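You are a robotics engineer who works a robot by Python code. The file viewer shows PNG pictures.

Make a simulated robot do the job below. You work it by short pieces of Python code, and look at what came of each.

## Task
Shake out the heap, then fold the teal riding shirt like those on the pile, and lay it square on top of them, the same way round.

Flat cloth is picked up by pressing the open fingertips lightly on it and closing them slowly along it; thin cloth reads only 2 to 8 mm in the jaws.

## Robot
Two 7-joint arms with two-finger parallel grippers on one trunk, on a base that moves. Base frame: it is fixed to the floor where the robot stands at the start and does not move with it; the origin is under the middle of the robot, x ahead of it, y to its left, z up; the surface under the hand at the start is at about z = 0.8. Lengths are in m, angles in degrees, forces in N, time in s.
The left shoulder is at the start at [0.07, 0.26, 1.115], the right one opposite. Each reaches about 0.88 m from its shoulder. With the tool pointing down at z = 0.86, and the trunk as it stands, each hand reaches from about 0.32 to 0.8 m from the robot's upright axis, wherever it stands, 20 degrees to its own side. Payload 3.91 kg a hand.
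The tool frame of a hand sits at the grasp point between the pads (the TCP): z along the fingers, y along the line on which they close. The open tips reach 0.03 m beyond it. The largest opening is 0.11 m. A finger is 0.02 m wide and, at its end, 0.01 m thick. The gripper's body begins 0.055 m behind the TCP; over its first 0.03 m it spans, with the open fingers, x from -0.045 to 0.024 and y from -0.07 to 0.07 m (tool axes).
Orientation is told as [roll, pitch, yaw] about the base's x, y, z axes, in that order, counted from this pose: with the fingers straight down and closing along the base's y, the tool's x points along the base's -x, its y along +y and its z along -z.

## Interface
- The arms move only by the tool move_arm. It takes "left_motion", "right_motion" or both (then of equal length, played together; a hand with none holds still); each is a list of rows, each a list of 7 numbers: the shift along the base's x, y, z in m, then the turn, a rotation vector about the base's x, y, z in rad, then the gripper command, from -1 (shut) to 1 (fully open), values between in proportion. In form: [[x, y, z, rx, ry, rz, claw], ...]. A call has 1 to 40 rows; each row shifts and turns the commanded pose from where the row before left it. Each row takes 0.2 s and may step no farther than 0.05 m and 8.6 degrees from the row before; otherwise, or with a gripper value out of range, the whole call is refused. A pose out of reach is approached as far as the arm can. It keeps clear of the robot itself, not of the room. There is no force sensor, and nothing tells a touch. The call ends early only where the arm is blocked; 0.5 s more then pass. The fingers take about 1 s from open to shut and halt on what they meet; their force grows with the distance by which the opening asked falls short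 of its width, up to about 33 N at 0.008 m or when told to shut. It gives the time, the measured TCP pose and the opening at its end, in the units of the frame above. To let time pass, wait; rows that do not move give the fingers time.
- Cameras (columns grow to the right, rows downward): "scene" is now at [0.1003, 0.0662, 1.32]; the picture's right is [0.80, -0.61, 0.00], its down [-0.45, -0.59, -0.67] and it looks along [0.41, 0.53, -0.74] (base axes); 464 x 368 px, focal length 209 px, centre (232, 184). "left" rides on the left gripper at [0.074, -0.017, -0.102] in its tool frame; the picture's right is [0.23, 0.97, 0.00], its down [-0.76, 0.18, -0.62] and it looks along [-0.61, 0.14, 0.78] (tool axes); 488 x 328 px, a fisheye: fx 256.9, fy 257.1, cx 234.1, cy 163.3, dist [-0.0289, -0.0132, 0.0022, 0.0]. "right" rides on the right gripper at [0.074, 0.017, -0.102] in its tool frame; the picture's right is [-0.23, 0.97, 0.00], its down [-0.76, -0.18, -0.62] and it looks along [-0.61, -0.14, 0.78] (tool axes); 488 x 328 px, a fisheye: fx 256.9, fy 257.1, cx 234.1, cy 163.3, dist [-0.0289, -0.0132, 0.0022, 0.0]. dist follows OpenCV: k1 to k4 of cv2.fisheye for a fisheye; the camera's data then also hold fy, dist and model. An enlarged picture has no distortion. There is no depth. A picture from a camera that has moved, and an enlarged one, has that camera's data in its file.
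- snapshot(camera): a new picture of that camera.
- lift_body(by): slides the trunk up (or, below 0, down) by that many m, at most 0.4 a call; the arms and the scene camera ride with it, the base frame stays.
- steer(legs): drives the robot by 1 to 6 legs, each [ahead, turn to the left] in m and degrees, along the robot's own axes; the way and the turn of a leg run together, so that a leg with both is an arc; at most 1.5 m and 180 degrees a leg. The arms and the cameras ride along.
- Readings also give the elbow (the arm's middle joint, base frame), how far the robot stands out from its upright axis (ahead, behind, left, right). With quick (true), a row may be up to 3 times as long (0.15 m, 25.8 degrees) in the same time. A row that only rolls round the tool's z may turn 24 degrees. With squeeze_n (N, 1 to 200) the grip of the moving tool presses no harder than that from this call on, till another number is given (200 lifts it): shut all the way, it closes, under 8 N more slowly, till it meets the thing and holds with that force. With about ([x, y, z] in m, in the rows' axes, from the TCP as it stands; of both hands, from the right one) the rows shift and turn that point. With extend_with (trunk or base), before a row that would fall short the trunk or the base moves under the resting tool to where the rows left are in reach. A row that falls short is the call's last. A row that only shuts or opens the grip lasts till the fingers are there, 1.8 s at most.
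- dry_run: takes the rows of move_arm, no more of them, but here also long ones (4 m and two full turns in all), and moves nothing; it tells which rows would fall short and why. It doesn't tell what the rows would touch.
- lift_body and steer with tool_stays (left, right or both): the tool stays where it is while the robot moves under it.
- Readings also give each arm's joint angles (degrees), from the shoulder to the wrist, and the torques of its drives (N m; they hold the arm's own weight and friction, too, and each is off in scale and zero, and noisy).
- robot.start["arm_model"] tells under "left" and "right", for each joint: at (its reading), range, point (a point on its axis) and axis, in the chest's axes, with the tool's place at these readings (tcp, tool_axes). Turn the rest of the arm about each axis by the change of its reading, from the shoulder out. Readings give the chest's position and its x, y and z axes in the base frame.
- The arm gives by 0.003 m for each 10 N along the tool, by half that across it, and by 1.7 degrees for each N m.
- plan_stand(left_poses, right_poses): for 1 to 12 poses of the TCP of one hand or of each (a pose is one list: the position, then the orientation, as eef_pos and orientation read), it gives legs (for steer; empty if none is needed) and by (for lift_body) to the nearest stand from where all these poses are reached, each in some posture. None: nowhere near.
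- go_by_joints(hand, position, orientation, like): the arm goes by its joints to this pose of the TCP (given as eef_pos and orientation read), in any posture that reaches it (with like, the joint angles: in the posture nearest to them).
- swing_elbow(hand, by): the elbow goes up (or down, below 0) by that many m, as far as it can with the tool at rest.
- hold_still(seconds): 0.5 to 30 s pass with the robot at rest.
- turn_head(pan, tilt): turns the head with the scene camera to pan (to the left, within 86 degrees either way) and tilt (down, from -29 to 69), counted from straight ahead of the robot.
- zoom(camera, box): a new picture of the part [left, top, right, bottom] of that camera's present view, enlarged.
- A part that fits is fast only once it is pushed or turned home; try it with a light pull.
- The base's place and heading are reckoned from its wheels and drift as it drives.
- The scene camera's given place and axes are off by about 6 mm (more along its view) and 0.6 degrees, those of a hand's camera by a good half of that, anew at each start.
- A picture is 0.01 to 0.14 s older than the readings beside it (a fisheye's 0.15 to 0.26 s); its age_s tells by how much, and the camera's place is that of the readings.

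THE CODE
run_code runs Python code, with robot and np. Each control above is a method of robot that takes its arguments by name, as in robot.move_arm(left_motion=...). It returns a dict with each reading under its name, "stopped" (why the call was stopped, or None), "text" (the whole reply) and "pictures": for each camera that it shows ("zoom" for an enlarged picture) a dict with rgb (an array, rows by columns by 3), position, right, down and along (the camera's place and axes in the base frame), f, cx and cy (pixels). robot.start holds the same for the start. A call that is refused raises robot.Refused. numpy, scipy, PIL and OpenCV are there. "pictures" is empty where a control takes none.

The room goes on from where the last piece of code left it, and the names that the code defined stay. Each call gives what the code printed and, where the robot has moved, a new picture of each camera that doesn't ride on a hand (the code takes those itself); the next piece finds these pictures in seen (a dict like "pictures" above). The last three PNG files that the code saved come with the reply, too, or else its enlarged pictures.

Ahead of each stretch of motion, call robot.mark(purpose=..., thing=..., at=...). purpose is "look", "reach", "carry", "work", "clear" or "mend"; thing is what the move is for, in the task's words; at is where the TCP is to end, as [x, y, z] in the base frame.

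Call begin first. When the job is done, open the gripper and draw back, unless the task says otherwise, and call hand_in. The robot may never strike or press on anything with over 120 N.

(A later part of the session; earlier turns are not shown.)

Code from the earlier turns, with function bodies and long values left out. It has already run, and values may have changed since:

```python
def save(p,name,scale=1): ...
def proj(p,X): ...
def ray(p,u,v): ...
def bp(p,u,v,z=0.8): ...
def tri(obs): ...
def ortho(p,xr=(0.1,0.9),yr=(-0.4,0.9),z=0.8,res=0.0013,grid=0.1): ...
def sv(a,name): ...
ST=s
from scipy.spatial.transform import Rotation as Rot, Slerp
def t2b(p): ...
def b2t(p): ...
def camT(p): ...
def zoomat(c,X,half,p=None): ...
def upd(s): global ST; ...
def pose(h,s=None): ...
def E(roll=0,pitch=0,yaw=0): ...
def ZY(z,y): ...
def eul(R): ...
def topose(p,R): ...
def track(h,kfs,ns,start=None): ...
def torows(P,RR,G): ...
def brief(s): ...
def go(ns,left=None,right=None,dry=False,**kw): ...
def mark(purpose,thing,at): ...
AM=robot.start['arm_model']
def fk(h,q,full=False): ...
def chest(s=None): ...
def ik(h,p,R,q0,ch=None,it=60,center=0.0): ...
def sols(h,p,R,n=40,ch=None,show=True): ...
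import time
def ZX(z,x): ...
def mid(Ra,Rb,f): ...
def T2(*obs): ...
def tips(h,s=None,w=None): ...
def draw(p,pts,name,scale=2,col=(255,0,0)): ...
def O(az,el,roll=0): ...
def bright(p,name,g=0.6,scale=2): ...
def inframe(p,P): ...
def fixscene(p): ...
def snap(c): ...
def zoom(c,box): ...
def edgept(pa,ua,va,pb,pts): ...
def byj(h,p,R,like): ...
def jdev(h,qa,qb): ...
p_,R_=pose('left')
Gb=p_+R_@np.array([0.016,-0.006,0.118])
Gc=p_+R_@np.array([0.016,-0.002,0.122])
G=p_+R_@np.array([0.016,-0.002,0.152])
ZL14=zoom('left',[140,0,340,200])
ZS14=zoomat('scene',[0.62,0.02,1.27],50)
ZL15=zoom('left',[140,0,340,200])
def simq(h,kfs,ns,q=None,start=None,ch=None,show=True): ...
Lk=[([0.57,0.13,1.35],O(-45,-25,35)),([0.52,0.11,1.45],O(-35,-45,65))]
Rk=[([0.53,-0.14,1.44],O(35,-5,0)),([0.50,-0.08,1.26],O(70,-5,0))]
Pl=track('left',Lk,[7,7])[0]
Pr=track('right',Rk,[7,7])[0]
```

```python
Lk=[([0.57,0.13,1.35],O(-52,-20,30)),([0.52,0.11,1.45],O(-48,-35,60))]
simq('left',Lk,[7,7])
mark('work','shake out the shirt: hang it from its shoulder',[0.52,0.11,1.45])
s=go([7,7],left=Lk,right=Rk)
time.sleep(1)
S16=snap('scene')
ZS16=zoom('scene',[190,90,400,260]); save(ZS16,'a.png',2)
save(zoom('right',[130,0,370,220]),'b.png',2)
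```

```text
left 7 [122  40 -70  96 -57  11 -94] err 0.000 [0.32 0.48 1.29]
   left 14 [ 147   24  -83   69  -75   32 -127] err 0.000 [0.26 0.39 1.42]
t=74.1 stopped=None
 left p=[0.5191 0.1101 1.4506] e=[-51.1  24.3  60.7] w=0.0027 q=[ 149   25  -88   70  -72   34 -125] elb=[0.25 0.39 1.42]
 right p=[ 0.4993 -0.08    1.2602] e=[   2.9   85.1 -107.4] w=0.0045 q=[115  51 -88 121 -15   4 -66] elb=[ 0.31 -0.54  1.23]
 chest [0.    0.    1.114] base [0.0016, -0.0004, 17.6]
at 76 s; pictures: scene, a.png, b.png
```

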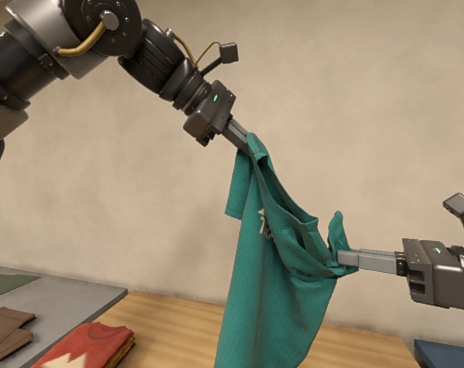

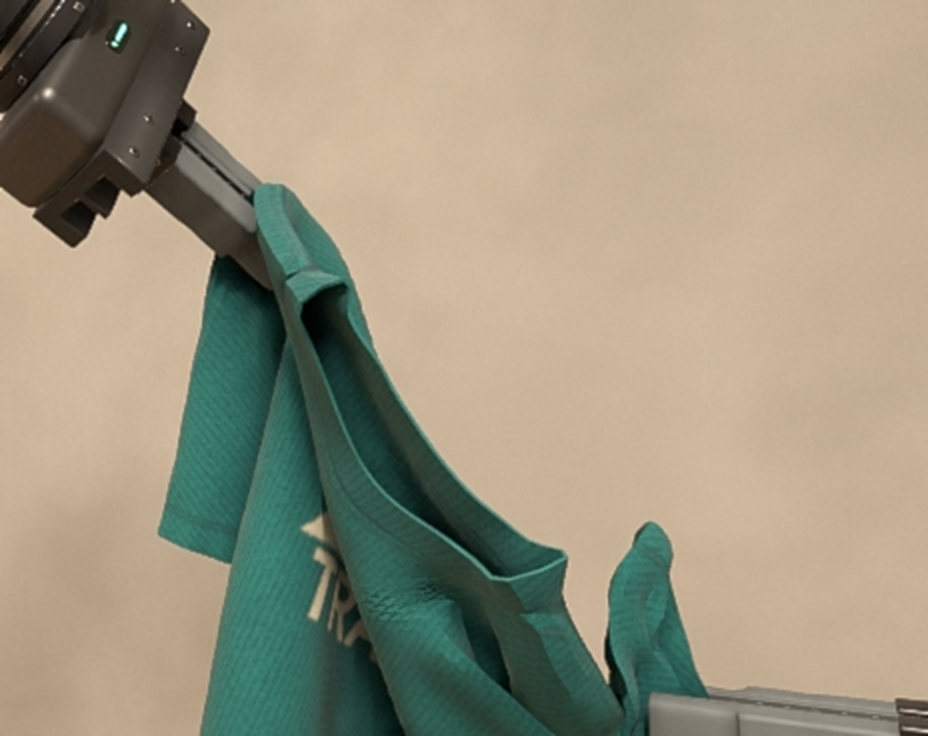

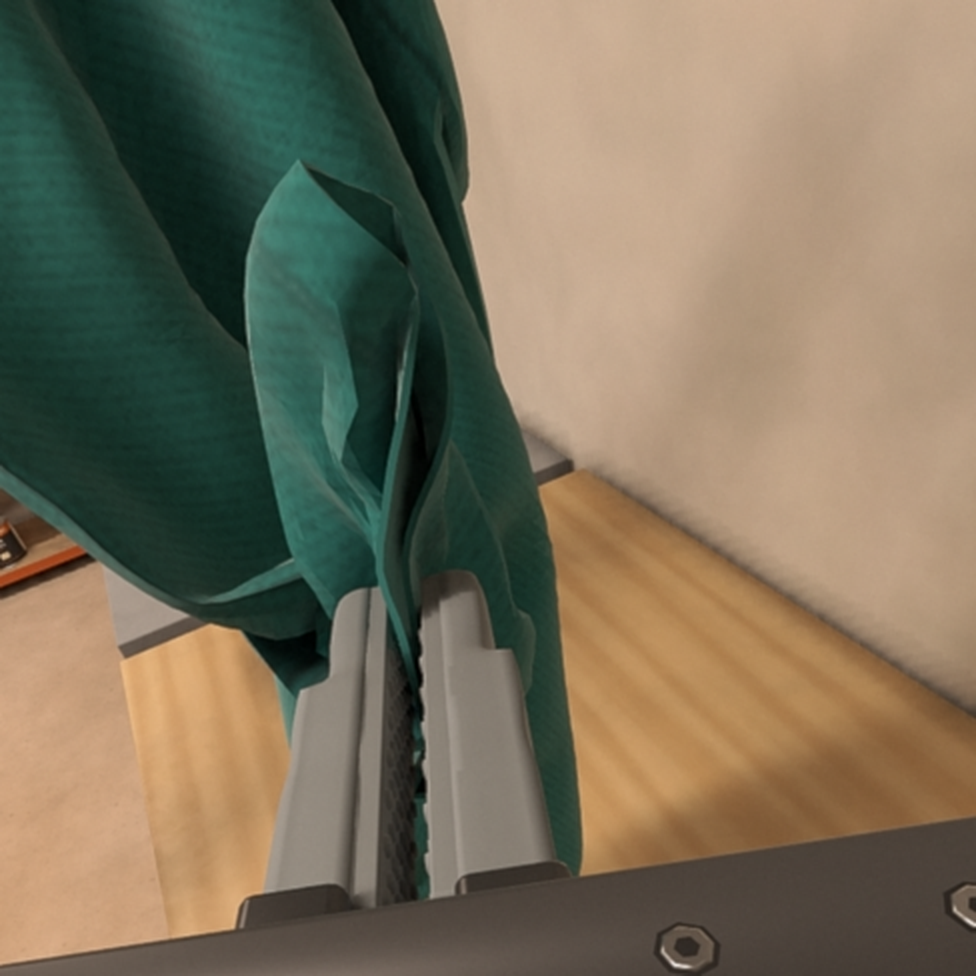

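```python
mark('reach','other shoulder of the teal riding shirt',[0.50,0.05,1.20])
s=go([2,2],right=[([0.50,-0.07,1.24],None,0.055),([0.495,-0.08,1.22],None,0.055)])
upd(robot.turn_head(pan=10,tilt=15))
time.sleep(2.5)
S17=snap('scene')
ZS17=zoom('scene',[130,50,340,290]); save(ZS17,'a.png',2)
ZR17=zoom('right',[130,0,370,220]); save(ZR17,'b.png',2)
```

```text
t=76.7 stopped=None
 left p=[0.5193 0.1091 1.4505] e=[-51.1  24.4  60.7] w=0.0027 q=[ 148   25  -87   70  -72   34 -125] elb=[0.25 0.39 1.42]
 right p=[ 0.4955 -0.0808  1.2193] e=[   2.2   85.1 -107.8] w=0.0549 q=[110  53 -89 125 -12   1 -70] elb=[ 0.31 -0.54  1.2 ]
 chest [ 0.    -0.     1.114] base [0.0016, -0.0004, 17.6]
at 81 s; pictures: scene, a.png, b.png
```

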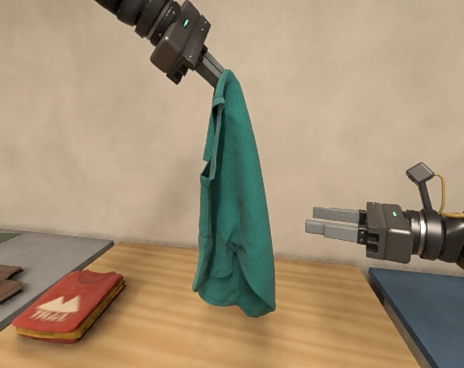

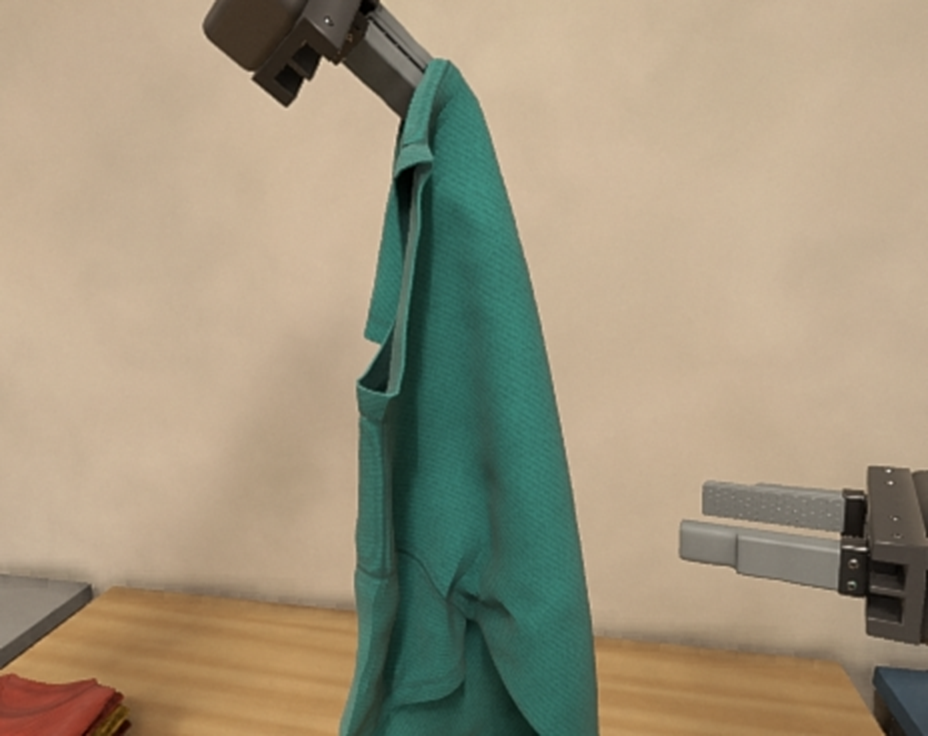

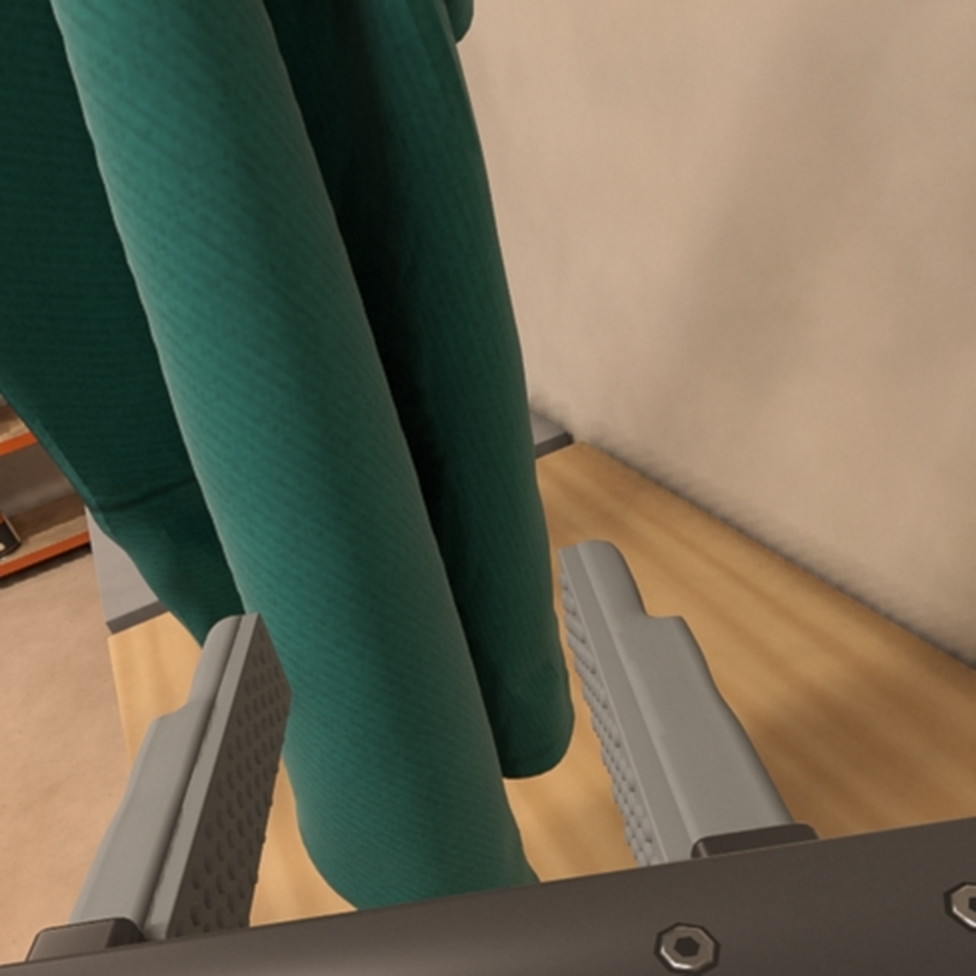

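```python
LP17=pose('left')
ZS17b=zoom('scene',[170,170,270,290]); save(ZS17b,'a.png',2)
Xj=T2((ZS17,385,576),(ZR17,100,508))
tipc=LP17[0]+0.025*LP17[1][:,2]; print('tip',tipc,'offset',Xj-tipc)
for dz,pl in ((35,[0.64,0.10,1.42]),(50,[0.62,0.12,1.42]),(50,[0.62,0.05,1.42]),(65,[0.60,0.10,1.42])):
    Rz=Rot.from_euler('z',dz,degrees=True).as_matrix()
    print(dz,pl,'shoulder',(pl+Rz@(Xj-LP17[0])).round(3)); simq('left',[(pl,Rz@LP17[1])],[4])
```

```text
[0.4441 0.1135 1.1956] [array([0.3, 1.1]), array([-0.1, -1.7])]
tip [0.53320681 0.09429201 1.43620311] offset [-0.08912433  0.01925069 -0.24057267]
35 [0.64, 0.1, 1.42] shoulder [0.576 0.06  1.165]
   left 4 [ 146    7 -101   52  -75   15 -110] err 0.000 [0.29 0.27 1.43]
50 [0.62, 0.12, 1.42] shoulder [0.568 0.065 1.165]
   left 4 [ 149    4 -104   53  -83   10  -99] err 0.000 [0.27 0.25 1.44]
50 [0.62, 0.05, 1.42] shoulder [ 0.568 -0.005  1.165]
   left 4 [ 149   -8 -107   40  -83   15 -100] err 0.000 [0.27 0.18 1.43]
65 [0.6, 0.1, 1.42] shoulder [0.564 0.033 1.165]
   left 4 [ 154   -9 -122   47  -84   22  -87] err 0.000 [0.24 0.17 1.44]
at 83 s; pictures: a.png
```

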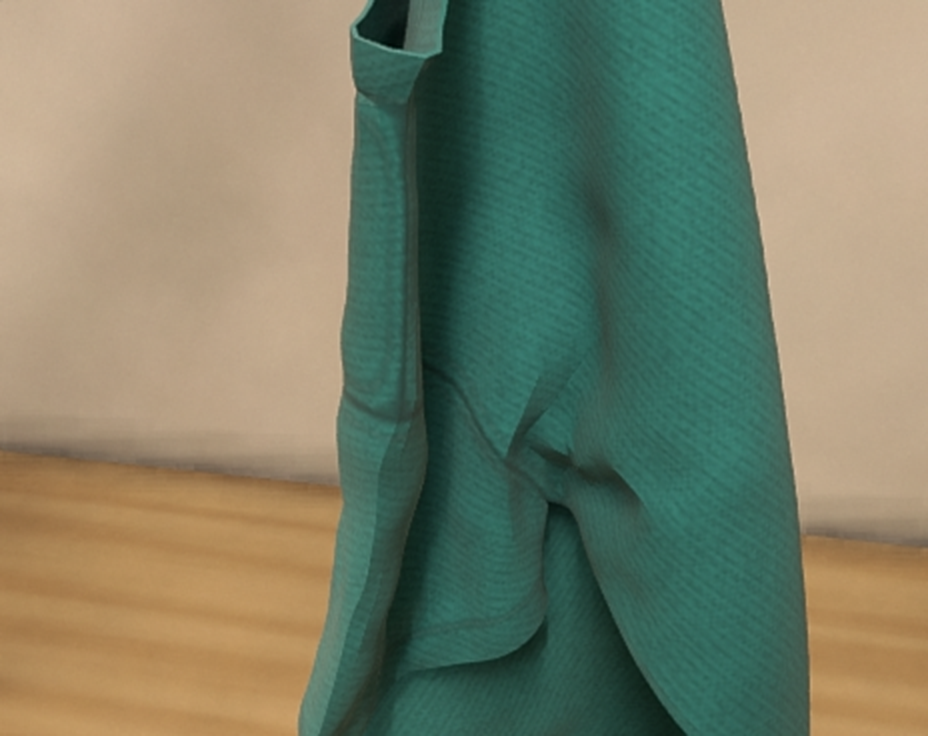

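```python
Rz=Rot.from_euler('z',50,degrees=True).as_matrix()
Lk=[([0.62,0.13,1.42],Rz@LP17[1])]; Rk=[([0.515,-0.025,1.178],O(60,-5,0),0.055)]
s=go([8],left=Lk,right=Rk,dry=True)
assert 'every row' in s['text']
mark('reach','other shoulder of the teal riding shirt',[0.568,0.075,1.178])
s=go([8],left=Lk,right=Rk)
time.sleep(2.5)
S18=snap('scene')
ZS18=zoomat('scene',[0.568,0.075,1.19],50,S18); bright(ZS18,'a.png',0.8)
ZR18=zoom('right',[150,0,350,200]); bright(ZR18,'b.png',0.8)
```

```text
left rows 8 max step 0.018 max turn 6.3
right rows 8 max step 0.012 max turn 1.3
every row is in reach
t=85.6 stopped=None
 left p=[0.6198 0.1296 1.4201] e=[-51.1  24.1 110.5] w=0.0027 q=[ 153    4 -115   59  -74   19  -93] elb=[0.25 0.26 1.45]
 right p=[ 0.515  -0.0254  1.1782] e=[  -0.8   84.9 -120.7] w=0.0549 q=[107  42 -91 127 -13 -22 -70] elb=[ 0.36 -0.49  1.2 ]
 chest [ 0.000e+00 -1.000e-03  1.115e+00] base [0.0016, -0.0004, 17.6]
at 88 s; pictures: scene, a.png, b.png
```

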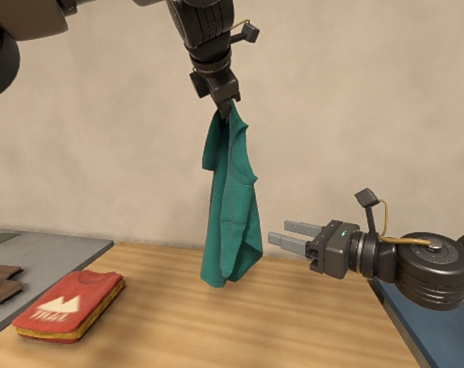

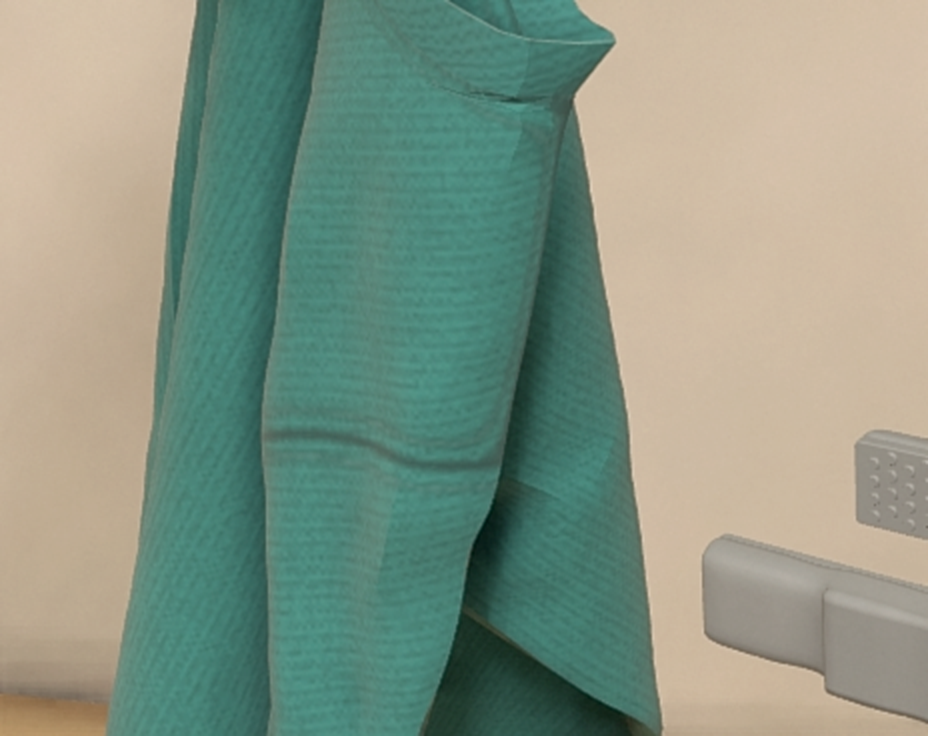

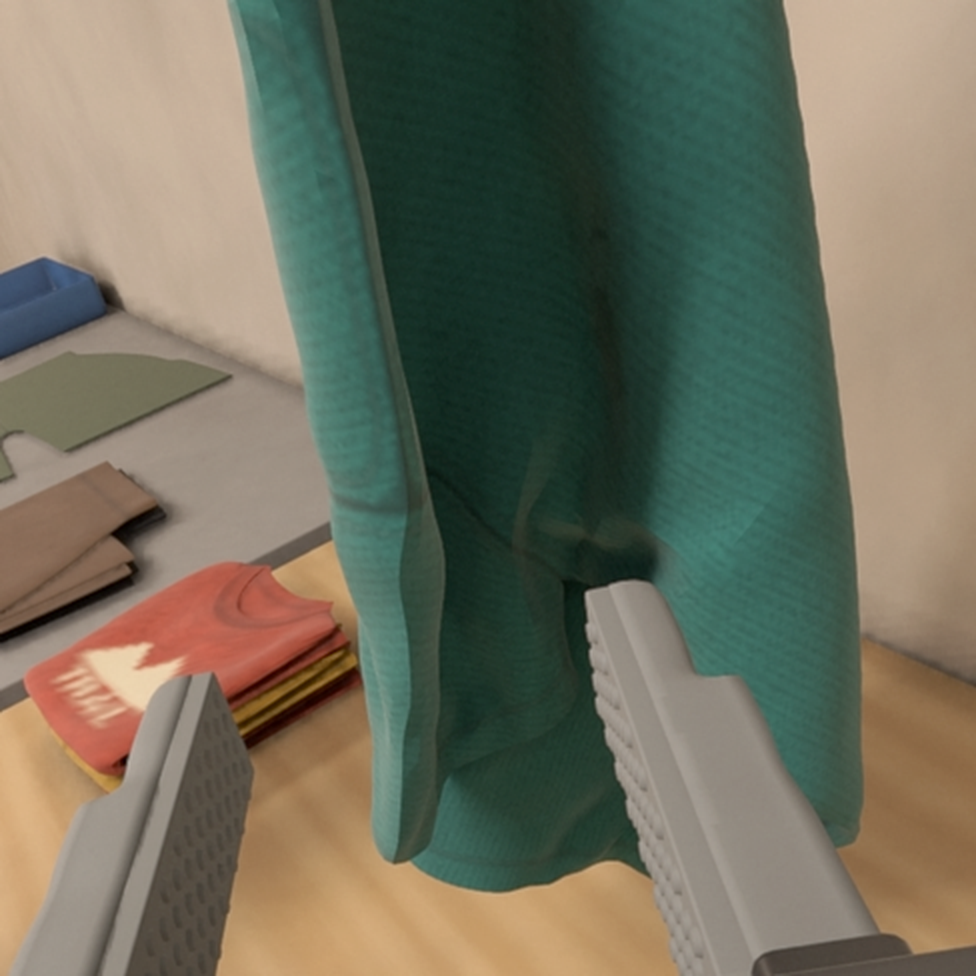

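```python
Xj=T2((ZS18,498,466),(ZR18,405,510))
p_,R_=pose('right'); print((R_.T@(Xj-p_)).round(4))
d_=np.linalg.norm(Xj-ZR18['position'])
for px in ((330,495),(430,505),(315,420),(412,420)):
    print(px,(R_.T@(ZR18['position']+ray(ZR18,px[0]/2,px[1]/2)*(d_+0.008)-p_)).round(4))
```

```text
[0.5691 0.0686 1.1643] [array([0.6, 2.8]), array([-0., -3.])]
[-0.0042 -0.      0.1093]
(330, 495) [-0.0012 -0.0167  0.117 ]
(430, 505) [-0.0085  0.0049  0.1166]
(315, 420) [ 0.014  -0.0162  0.1217]
(412, 420) [0.009  0.0047 0.1224]
at 88 s; pictures: none, as the robot has not moved
```

```python
G=p_+R_@np.array([0.010,-0.005,0.108])
s=go([4,3],right=[(G-0.002*R_[:,2],None,0.05),(G+0.002*R_[:,2],None,0.0)])
bright(zoom('right',[150,0,350,200]),'a.png',0.8)
bright(zoomat('scene',[0.568,0.075,1.19],50),'b.png',0.8)
```

```text
t=89.8 stopped=None
 left p=[0.6199 0.1302 1.42  ] e=[-51.1  24.1 110.5] w=0.0027 q=[ 153    4 -115   59  -74   19  -93] elb=[0.25 0.26 1.45]
 right p=[0.5658 0.0728 1.1788] e=[  -2.    84.7 -121.9] w=0.0027 q=[106  26 -93 111 -11 -23 -71] elb=[ 0.41 -0.39  1.21]
 chest [ 0.    -0.     1.115] base [0.0016, -0.0004, 17.6]
at 90 s; pictures: scene, a.png, b.png
```

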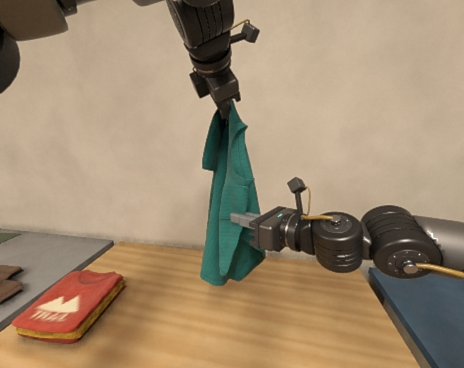

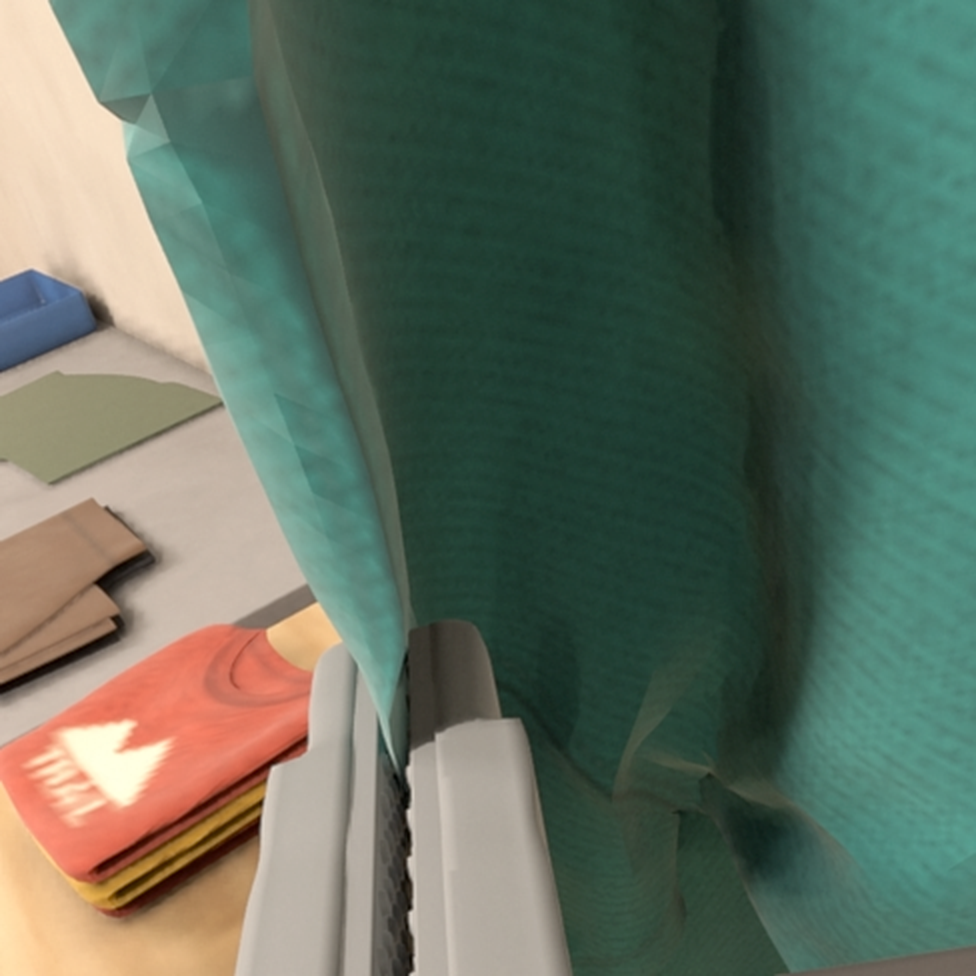

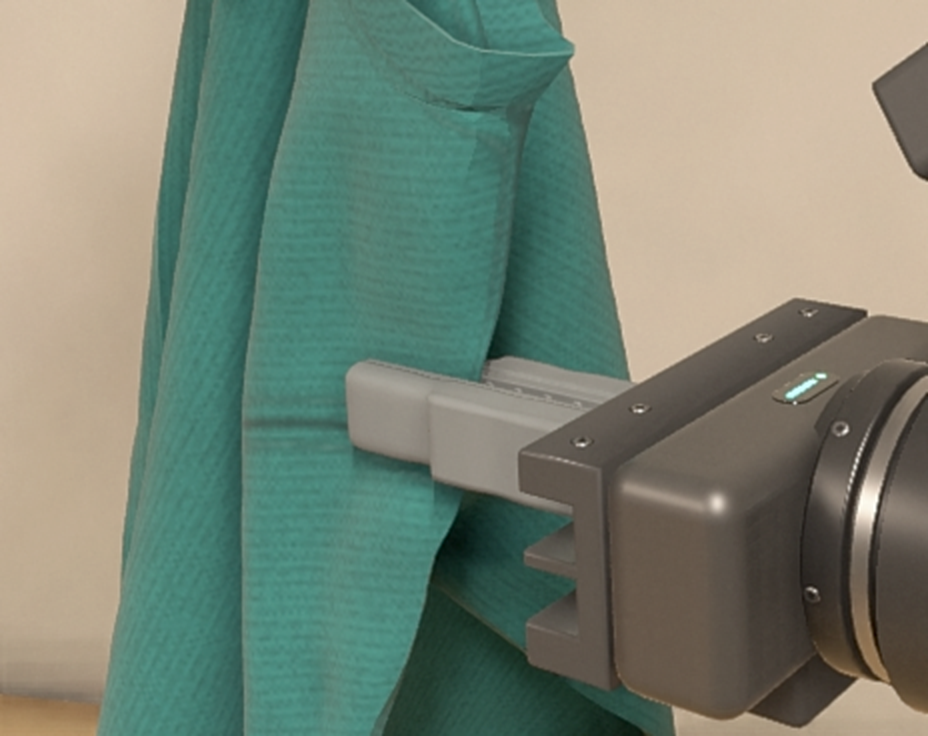

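```python
def best(h,p,R,ch=None,q0=None):
    sg=1
    out=[]
    for q_ in ([95,20,-95,70,-60,0,-30],[100,30,-90,100,-50,0,-100],[100,10,-110,60,-50,0,60],[70,10,-50,60,-60,-40,-60]):
        q,e,el=ik(h,p,R,q_,ch,it=80); out.append((e,q,el))
    e,q,el=min(out,key=lambda o:round(o[0],3)); return e,q,el
for fwd in (0,0.06):
  for dz in (0,-0.08):
    ch=(np.array([fwd,0,1.115+dz]),np.eye(3)); print('fwd',fwd,'dz',dz)
    for nm,h,p,R in (('hemL el-70','left',[0.78,0.14,0.83],O(0,-70,0)),('hemL end el-65','left',[0.78,0.04,0.84],O(0,-65,0)),('half el-90','left',[0.78,0.06,0.84],O(0,-90,-90)),('half el-65','left',[0.78,0.06,0.84],O(0,-65,-90)),('lay start','left',[0.74,0.13,1.27],O(-15,-25,80)),('lay end','left',[0.36,0.13,0.835],O(-15,-55,80)),('sleeve by R','right',[0.46,0.25,0.83],O(0,-90,0))):
        e,q,el=best(h,p,R,ch); print('   %-16s err %.3f'%(nm,e),q.round().astype(int),el.round(2))
```

```text
fwd 0 dz 0
   hemL el-70       err 0.000 [  89  -11 -141   15  -51   35  -42] [0.44 0.17 1.08]
   hemL end el-65   err 0.000 [  81  -14  -36    6  -39  -54 -115] [0.43 0.15 1.08]
   half el-90       err 0.058 [ 82 -16  -2   2   0 -83 -74] [0.43 0.15 1.1 ]
   half el-65       err 0.000 [ 82 -12 -42   6 -46 -49 -18] [0.44 0.16 1.09]
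   lay start        err 0.000 [ 132   20 -112   78  -45   -7 -121] [0.35 0.36 1.35]
   lay end          err 0.162 [ 108  -23 -147  144  -84  -60   10] [0.4 0.1 1.2]
   sleeve by R      err 0.285 [ 101  -23 -122   48  -64   32    4] [ 0.4  -0.09  1.16]
fwd 0 dz -0.08
   hemL el-70       err 0.000 [  97  -11 -138   16  -59   38  -47] [0.44 0.17 1.05]
   hemL end el-65   err 0.000 [  89  -14  -33    3  -47  -57 -111] [0.43 0.15 1.06]
   half el-90       err 0.051 [ 87 -16  -1   6   0 -92 -74] [0.43 0.15 1.05]
   half el-65       err 0.000 [  97  -18 -142   17  -54   36   54] [0.42 0.13 1.06]
   lay start        err 0.000 [ 137   15 -111   63  -49    5 -126] [0.33 0.33 1.3 ]
   lay end          err 0.189 [ 136  -14 -136  144  -49  -46  -31] [0.34 0.15 1.28]
   sleeve by R      err 0.262 [ 117  -23 -125   54  -54   46   14] [ 0.38 -0.09  1.17]
fwd 0.06 dz 0
   hemL el-70       err 0.000 [  93    8 -108   55  -64   -3  -41] [0.51 0.28 1.13]
   hemL end el-65   err 0.000 [  93   -4 -108   48  -64   -7  -36] [0.51 0.2  1.12]
   half el-90       err 0.000 [ 79 -14  -4   8 -22 -87 -53] [0.5  0.16 1.08]
   half el-65       err 0.000 [ 86   0 -86  47 -72 -24  42] [0.51 0.23 1.09]
   lay start        err 0.000 [ 134   25 -105   92  -54  -13 -114] [0.39 0.39 1.36]
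   lay end          err 0.430 [ 139  -23 -147  144  -27  -73  -22] [0.38 0.1  1.35]
   sleeve by R      err 0.246 [  94  -23 -102   54  -80   12    3] [ 0.47 -0.08  1.13]
fwd 0.06 dz -0.08
   hemL el-70       err 0.000 [ 101    8 -106   56  -70    2  -40] [0.5  0.28 1.1 ]
   hemL end el-65   err 0.000 [ 100   -4 -105   50  -70   -2  -35] [0.5  0.2  1.09]
   half el-90       err 0.000 [ 88 -14   0   4 -30 -92 -46] [0.5  0.17 1.05]
   half el-65       err 0.000 [ 94   0 -85  48 -79 -19  45] [0.51 0.23 1.06]
   lay start        err 0.000 [ 140   21 -104   79  -57   -2 -120] [0.37 0.37 1.31]
   lay end          err 0.400 [ 144  -23 -123  144  -66  -47    8] [0.34 0.09 1.3 ]
   sleeve by R      err 0.227 [ 112  -23 -107   60  -71   30   11] [ 0.44 -0.09  1.16]
at 90 s; pictures: none, as the robot has not moved
```

```python
from scipy.optimize import least_squares
def ik2(h,p,R,q0,ch=None,marg=0):
    c,Rc=ch or chest(); p=Rc.T@(np.asarray(p)-c); R=Rc.T@R
    rg=np.array(AM[h]['range'])+[marg,-marg]; q0=np.clip(np.array(q0,float),rg[:,0]+1e-3,rg[:,1]-1e-3)
    def f(q):
        pp,RR=fk(h,q); return np.concatenate([pp-p,0.3*Rot.from_matrix(RR@R.T).as_rotvec(),2e-5*(q-q0)])
    def jac(q):
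        pp,RR,pts,axs=fk(h,q,True); return np.vstack([np.radians(np.vstack([np.cross(axs,pp-pts).T,0.3*axs.T])),2e-5*np.eye(7)])
    r_=least_squares(f,q0,jac,bounds=(rg[:,0],rg[:,1]),max_nfev=40)
    pp,RR,pts,axs=fk(h,r_.x,True)
    return r_.x,np.linalg.norm(r_.fun[:6]),Rc@pts[3]+c
def simq(h,kfs,ns,q=None,start=None,ch=None,show=True):
    P,RR,G=track(h,kfs,ns,start); q=np.array(ST[h+'_joint angles'] if q is None else q,float); idx=set(np.cumsum(ns))
    for i,(p_,R_) in enumerate(zip(P,RR)):
        q,e,el=ik2(h,p_,R_,q,ch,marg=1)
        if show and (i in idx or e>0.002): print('  ',h,i,q.round().astype(int),'err %.3f'%e,el.round(2))
    return q
def mir(k,vc=0):
    M=np.diag([1.,-1,1]); k=tuple(k)
    p=None if k[0] is None else np.array([k[0][0],2*vc-k[0][1],k[0][2]])
    R=None if len(k)<2 or k[1] is None else M@k[1]@M
    return (p,R)+k[2:]
HL=([0.57,0.13,1.37],O(-15,-45,80))
Lk=[([0.61,0.135,1.41],mid(pose('left')[1],HL[1],0.5)),HL]
Rk=[([0.555,-0.05,1.25],mid(pose('right')[1],mir(HL)[1],0.5)),mir(HL)]
ql=simq('left',Lk,[6,6]); qr=simq('right',Rk,[6,6])
tl=track('left',Lk,[6,6]); tr=track('right',Rk,[6,6]); print(np.linalg.norm(tl[0]+0.015*tl[1][:,:,2]-tr[0]-0.015*tr[1][:,:,2],axis=1).round(3))
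s=go([6,6],left=Lk,right=Rk,dry=True)
lay=[([0.74,0.13,1.27],O(-15,-30,80)),([0.60,0.13,1.06],O(-15,-45,80)),([0.44,0.13,0.88],O(-18,-58,78)),([0.365,0.13,0.835],O(-20,-62,75))]
simq('left',lay,[5,5,5,3],q=ql,start=HL)
```

```text
left 6 [ 154    9 -115   63  -71   25 -109] err 0.000 [0.25 0.29 1.45]
   left 12 [ 155   16 -112   78  -69   28 -116] err 0.000 [0.24 0.34 1.45]
   right 6 [135  32 -99 108 -43   5 -76] err 0.000 [ 0.31 -0.43  1.35]
   right 12 [ 157   15 -116   79  -64   30 -114] err 0.000 [ 0.23 -0.33  1.45]
[0.245 0.242 0.239 0.238 0.239 0.241 0.242 0.24  0.237 0.237 0.241 0.248
 0.255]
left rows 12 max step 0.012 max turn 2.9
right rows 12 max step 0.030 max turn 6.6
every row is in reach
   left 5 [ 135   17 -116   73  -46    2 -120] err 0.000 [0.34 0.34 1.37]
   left 10 [ 130   24 -119  115  -53  -15  -95] err 0.000 [0.35 0.39 1.33]
   left 15 [ 117   12 -127  141  -57  -36  -66] err 0.000 [0.41 0.32 1.27]
   left 16 [ 124   -2 -146  143  -34  -42  -64] err 0.004 [0.4  0.23 1.31]
   left 17 [ 121   -5 -146  143  -35  -43  -60] err 0.019 [0.4  0.21 1.29]
   left 18 [ 119   -7 -146  143  -36  -44  -58] err 0.026 [0.41 0.2  1.27]
at 91 s; pictures: scene
```

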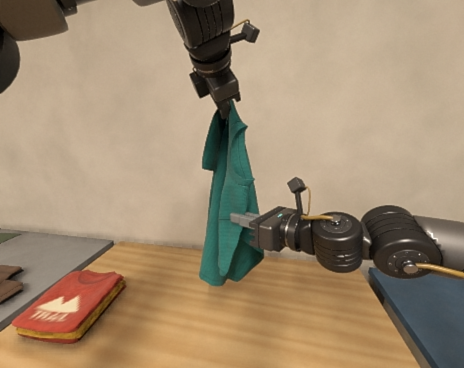

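```python
mark('work','shake out the teal riding shirt',HL[0])
s=go([6,6],left=Lk,right=Rk)
time.sleep(1.5)
S19=snap('scene')
ZS19=zoom('scene',[150,70,400,330]); save(ZS19,'a.png',2)
save(zoom('scene',[190,90,360,200]),'b.png',2)
```

```text
t=93.9 stopped=None
 left p=[0.5711 0.1299 1.3704] e=[-44.3   7.2  82.1] w=0.0027 q=[ 155   16 -111   77  -69   28 -117] elb=[0.24 0.34 1.45]
 right p=[ 0.5696 -0.1301  1.3701] e=[ 44.7   7.3 -81.8] w=0.0027 q=[ 157   16 -115   79  -65   29 -114] elb=[ 0.23 -0.34  1.45]
 chest [ 0.    -0.     1.115] base [0.0016, -0.0004, 17.6]
at 96 s; pictures: scene, a.png, b.png
```

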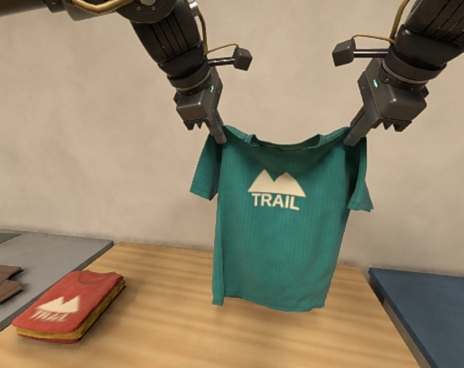

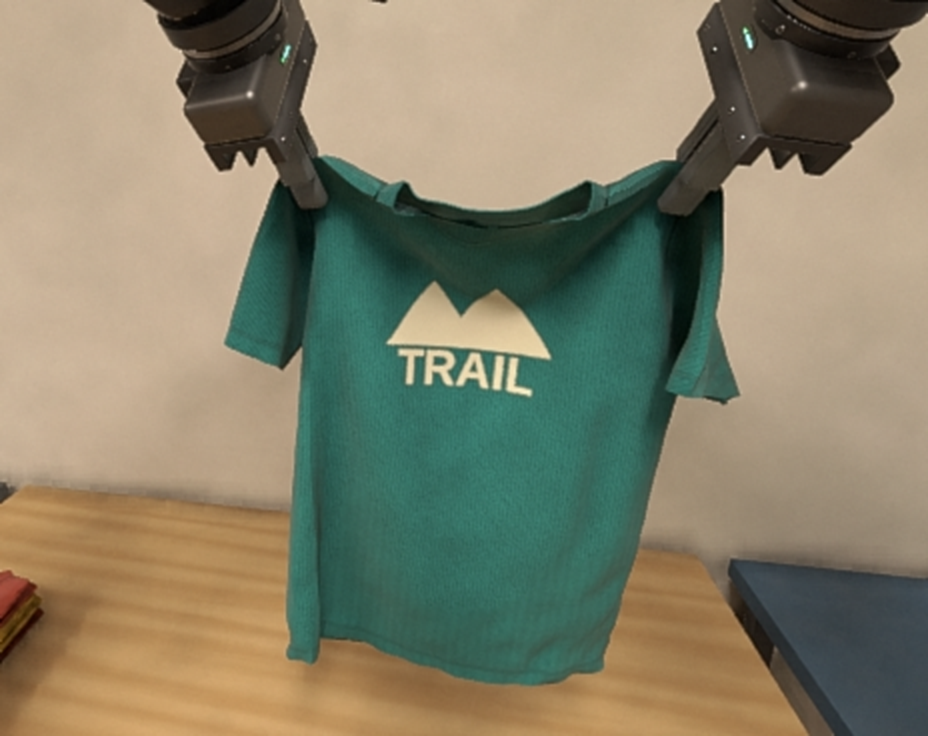

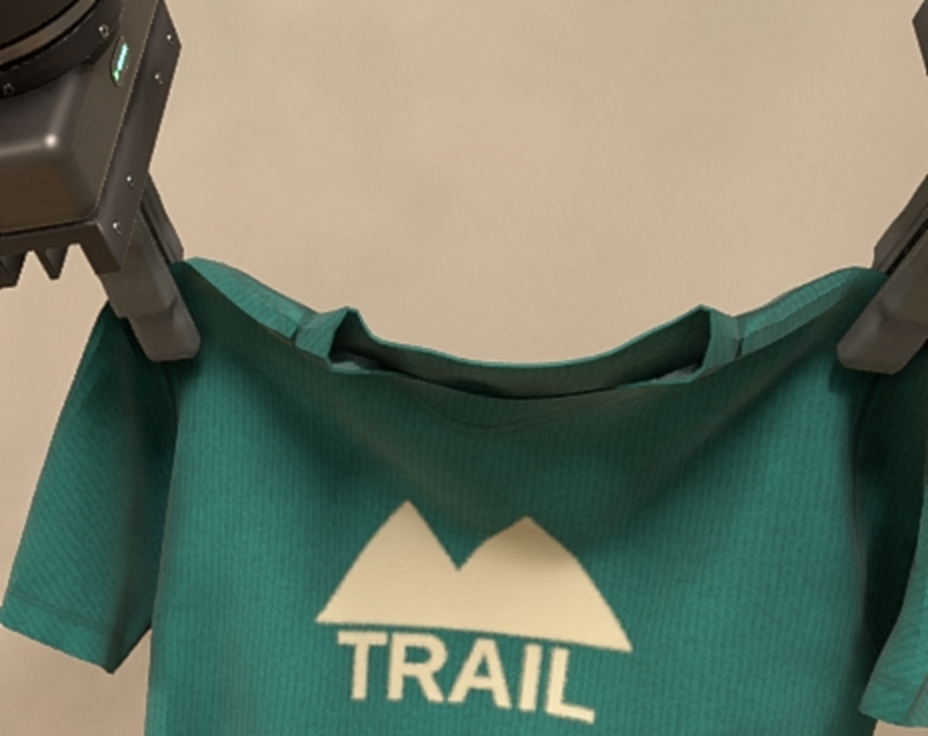

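```python
HL=([0.57,0.14,1.42],O(-12,-45,82))
Lk=[HL,([0.60,0.14,1.31],),(None,),([0.57,0.14,1.42],),(None,),([0.60,0.14,1.31],),(None,),([0.60,0.14,1.35],)]
ns=[3,1,1,1,1,1,1,2]
s=go(ns,left=Lk,right=[mir(k) for k in Lk],quick=True)
time.sleep(2.5)
S20=snap('scene')
ZS20=zoom('scene',[150,70,400,330]); save(ZS20,'a.png',2)
save(snap('left'),'b.png',2); save(snap('right'),'c.png',2)
```

```text
left rows 11 max step 0.114 max turn 0.8
right rows 11 max step 0.114 max turn 0.8
t=99.6 stopped=None
 left p=[0.5997 0.1407 1.3488] e=[-44.8   5.4  83.8] w=0.0027 q=[ 152   15 -115   77  -66   25 -117] elb=[0.25 0.33 1.44]
 right p=[ 0.5996 -0.1399  1.3498] e=[ 44.8   5.5 -83.8] w=0.0027 q=[ 153   15 -117   77  -65   26 -116] elb=[ 0.25 -0.33  1.44]
 chest [-0.    -0.     1.114] base [0.0016, -0.0004, 17.6]
at 103 s; pictures: scene, a.png, b.png, c.png
```

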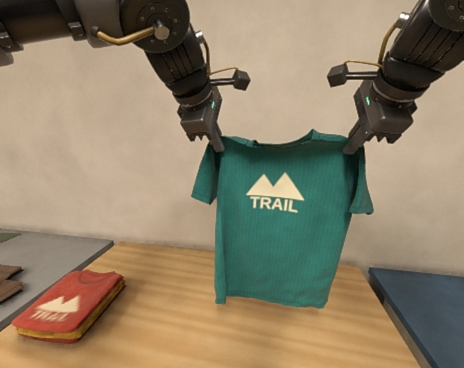

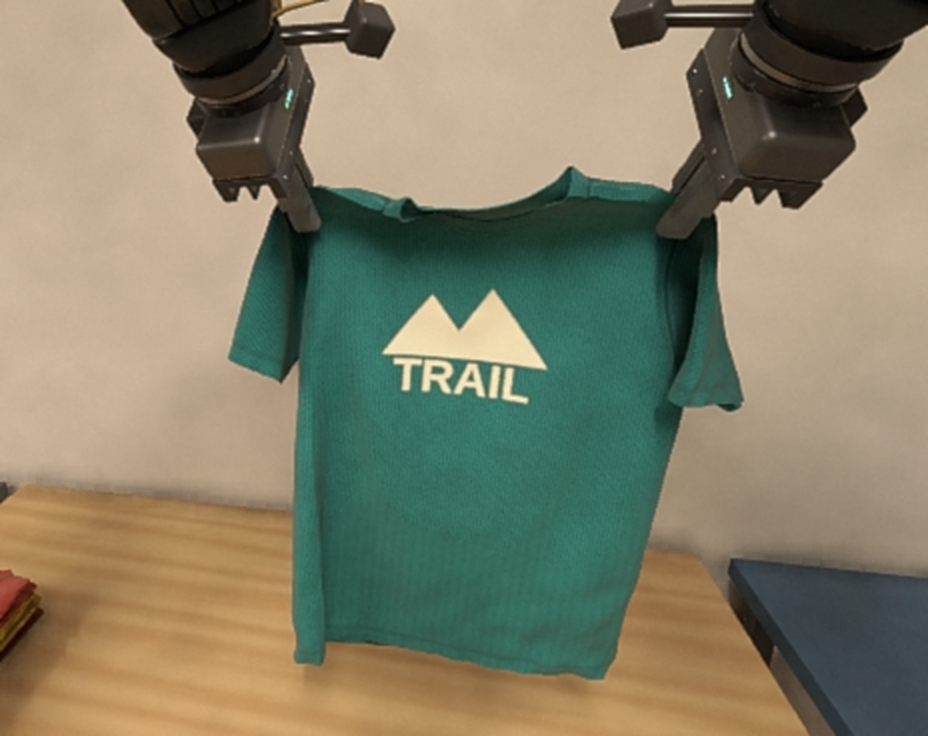

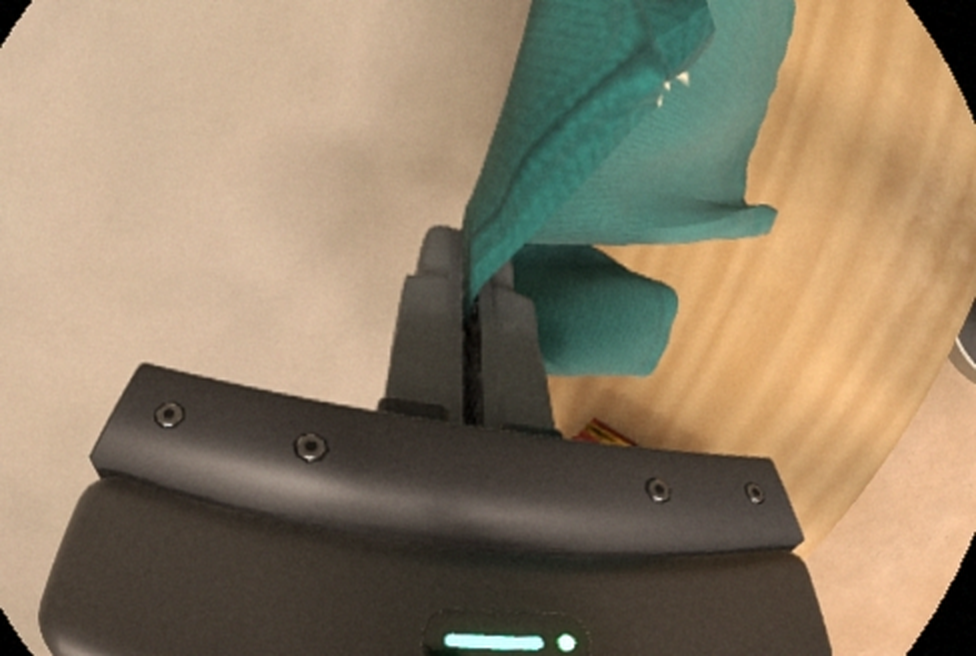

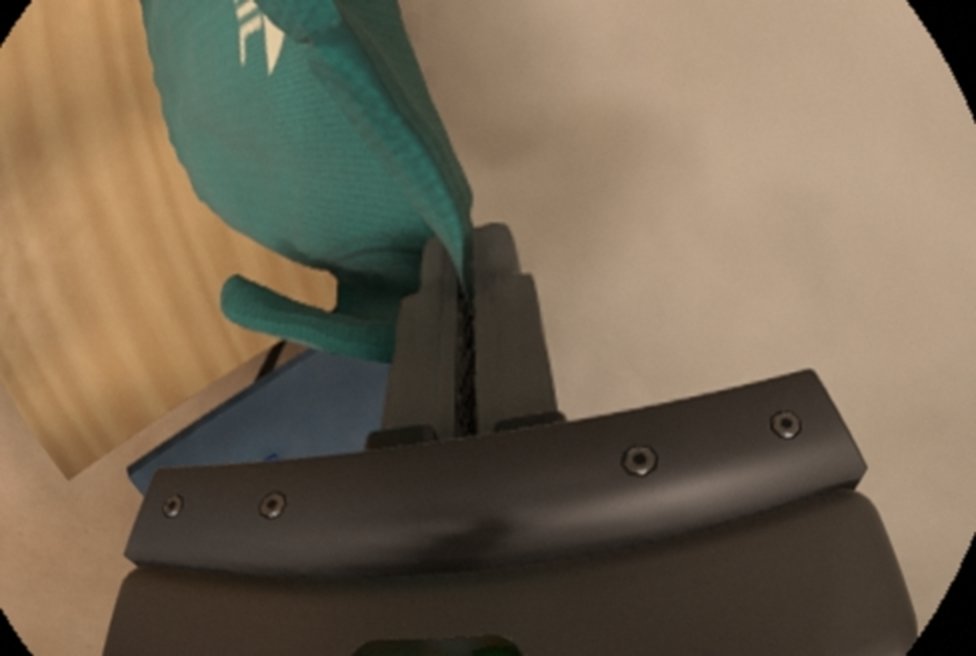

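```python
def bpu(p,u,v,U):
    d=ray(p,u/2,v/2); o=p['position']; return (o+d*(U-o[0])/d[0]).round(3)
for nm,px,U in (('hem mid',(450,655),0.61),('hem R',(605,678),0.62),('hem L',(325,643),0.61),('print L',(382,353),0.61),('print R',(547,368),0.61),('text bottom',(460,398),0.61),('collar',(570,168),0.60),('tipL',(310,230),0.61)): print(nm,bpu(ZS20,*px,U))
lay=[([0.72,0.18,1.33],O(-12,-35,82)),([0.785,0.19,1.265],O(-12,-28,82)),([0.70,0.145,1.16],O(-12,-38,82)),([0.55,0.135,1.01],O(-12,-55,82)),([0.44,0.14,0.89],O(-12,-68,82)),([0.37,0.14,0.835],O(-12,-72,82))]
def other(k,w=0.28):
    m=mir(k); return (np.array([k[0][0],k[0][1]-w,k[0][2]]),)+m[1:]
ns=[4,3,4,5,4,3]
simq('left',lay,ns); simq('right',[other(k) for k in lay],ns)
s=go(ns,left=lay,right=[other(k) for k in lay],dry=True)
```

```text
hem mid [0.61  0.006 0.927]
hem R [ 0.62  -0.133  0.918]
hem L [0.61  0.126 0.92 ]
print L [0.61  0.074 1.22 ]
print R [ 0.61  -0.056  1.215]
text bottom [0.61  0.009 1.185]
collar [ 0.6   -0.058  1.368]
tipL [0.61  0.133 1.32 ]
   left 4 [ 141   16 -120   64  -53   17 -126] err 0.000 [0.31 0.34 1.4 ]
   left 7 [ 132   18 -121   65  -41    4 -127] err 0.000 [0.35 0.36 1.35]
   left 11 [ 132   21 -119   91  -48   -5 -111] err 0.000 [0.35 0.37 1.35]
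   left 16 [ 130   21 -120  121  -56  -11  -87] err 0.000 [0.36 0.37 1.33]
   left 20 [ 120   15 -125  136  -56  -19  -70] err 0.000 [0.4  0.33 1.28]
   left 23 [ 123   -5 -146  143  -33  -31  -61] err 0.003 [0.4  0.21 1.3 ]
   right 4 [ 141    6 -121   59  -52   18 -119] err 0.000 [ 0.32 -0.27  1.4 ]
   right 7 [ 131    6 -122   59  -42    4 -119] err 0.000 [ 0.37 -0.27  1.35]
   right 11 [ 134   19 -122   91  -47   -5 -109] err 0.000 [ 0.35 -0.36  1.36]
   right 16 [ 131   22 -124  122  -53  -11  -88] err 0.000 [ 0.35 -0.38  1.34]
   right 20 [ 121   14 -127  136  -54  -19  -70] err 0.000 [ 0.4  -0.33  1.29]
   right 23 [ 123   -5 -146  143  -33  -31  -61] err 0.003 [ 0.4  -0.21  1.3 ]
left rows 23 max step 0.044 max turn 3.4
right rows 23 max step 0.044 max turn 3.4
every row is in reach
at 103 s; pictures: scene
```

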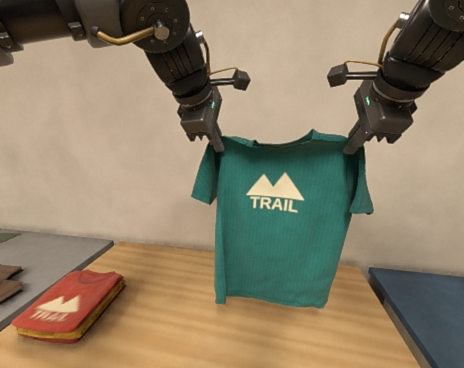

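```python
upd(robot.turn_head(pan=0,tilt=42))
lay1=[([0.72,0.175,1.32],O(-12,-35,82)),([0.78,0.19,1.255],O(-12,-30,82)),([0.76,0.175,1.205],O(-12,-34,82)),([0.66,0.135,1.11],O(-12,-45,82)),([0.56,0.125,1.02],O(-12,-55,82))]
ns=[4,3,2,4,3]
mark('work','lay the teal riding shirt flat, face down',[0.37,0.14,0.835])
s=go(ns,left=lay1,right=[other(k) for k in lay1])
S21=snap('scene')
ZS21=zoom('scene',[120,70,350,260]); save(ZS21,'a.png',2)
save(snap('left'),'b.png',2); save(snap('right'),'c.png',2)
```

```text
left rows 16 max step 0.053 max turn 3.3
right rows 16 max step 0.053 max turn 3.3
Traceback (most recent call last):
  File "code56", line 6, in <module>
    s=go(ns,left=lay1,right=[other(k) for k in lay1])
  File "code7", line 59, in go
    s=robot.move_arm(**args,**kw); upd(s); GR.update(ends); brief(s)
Refused: row 15 steps farther than a row can; nothing moved
at 104 s; pictures: scene
```

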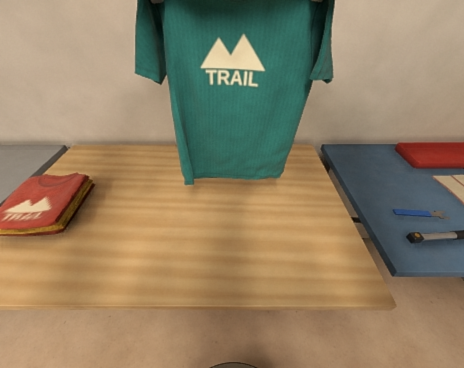

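```python
ns=[4,3,2,4,4]
s=go(ns,left=lay1,right=[other(k) for k in lay1])
S21=snap('scene')
ZS21=zoom('scene',[120,50,350,240]); save(ZS21,'a.png',2)
save(snap('left'),'b.png',2); save(snap('right'),'c.png',2)
```

```text
t=108.7 stopped=None
 left p=[0.5595 0.1249 1.0208] e=[-35.    4.9  84.5] w=0.0027 q=[ 129   20 -119  118  -57   -9  -88] elb=[0.36 0.37 1.33]
 right p=[ 0.5601 -0.1549  1.02  ] e=[ 34.8   4.6 -84.6] w=0.0027 q=[ 131   24 -122  120  -54   -9  -91] elb=[ 0.35 -0.39  1.34]
 chest [0.    0.    1.116] base [0.0016, -0.0004, 17.6]
at 110 s; pictures: scene, a.png, b.png, c.png
```

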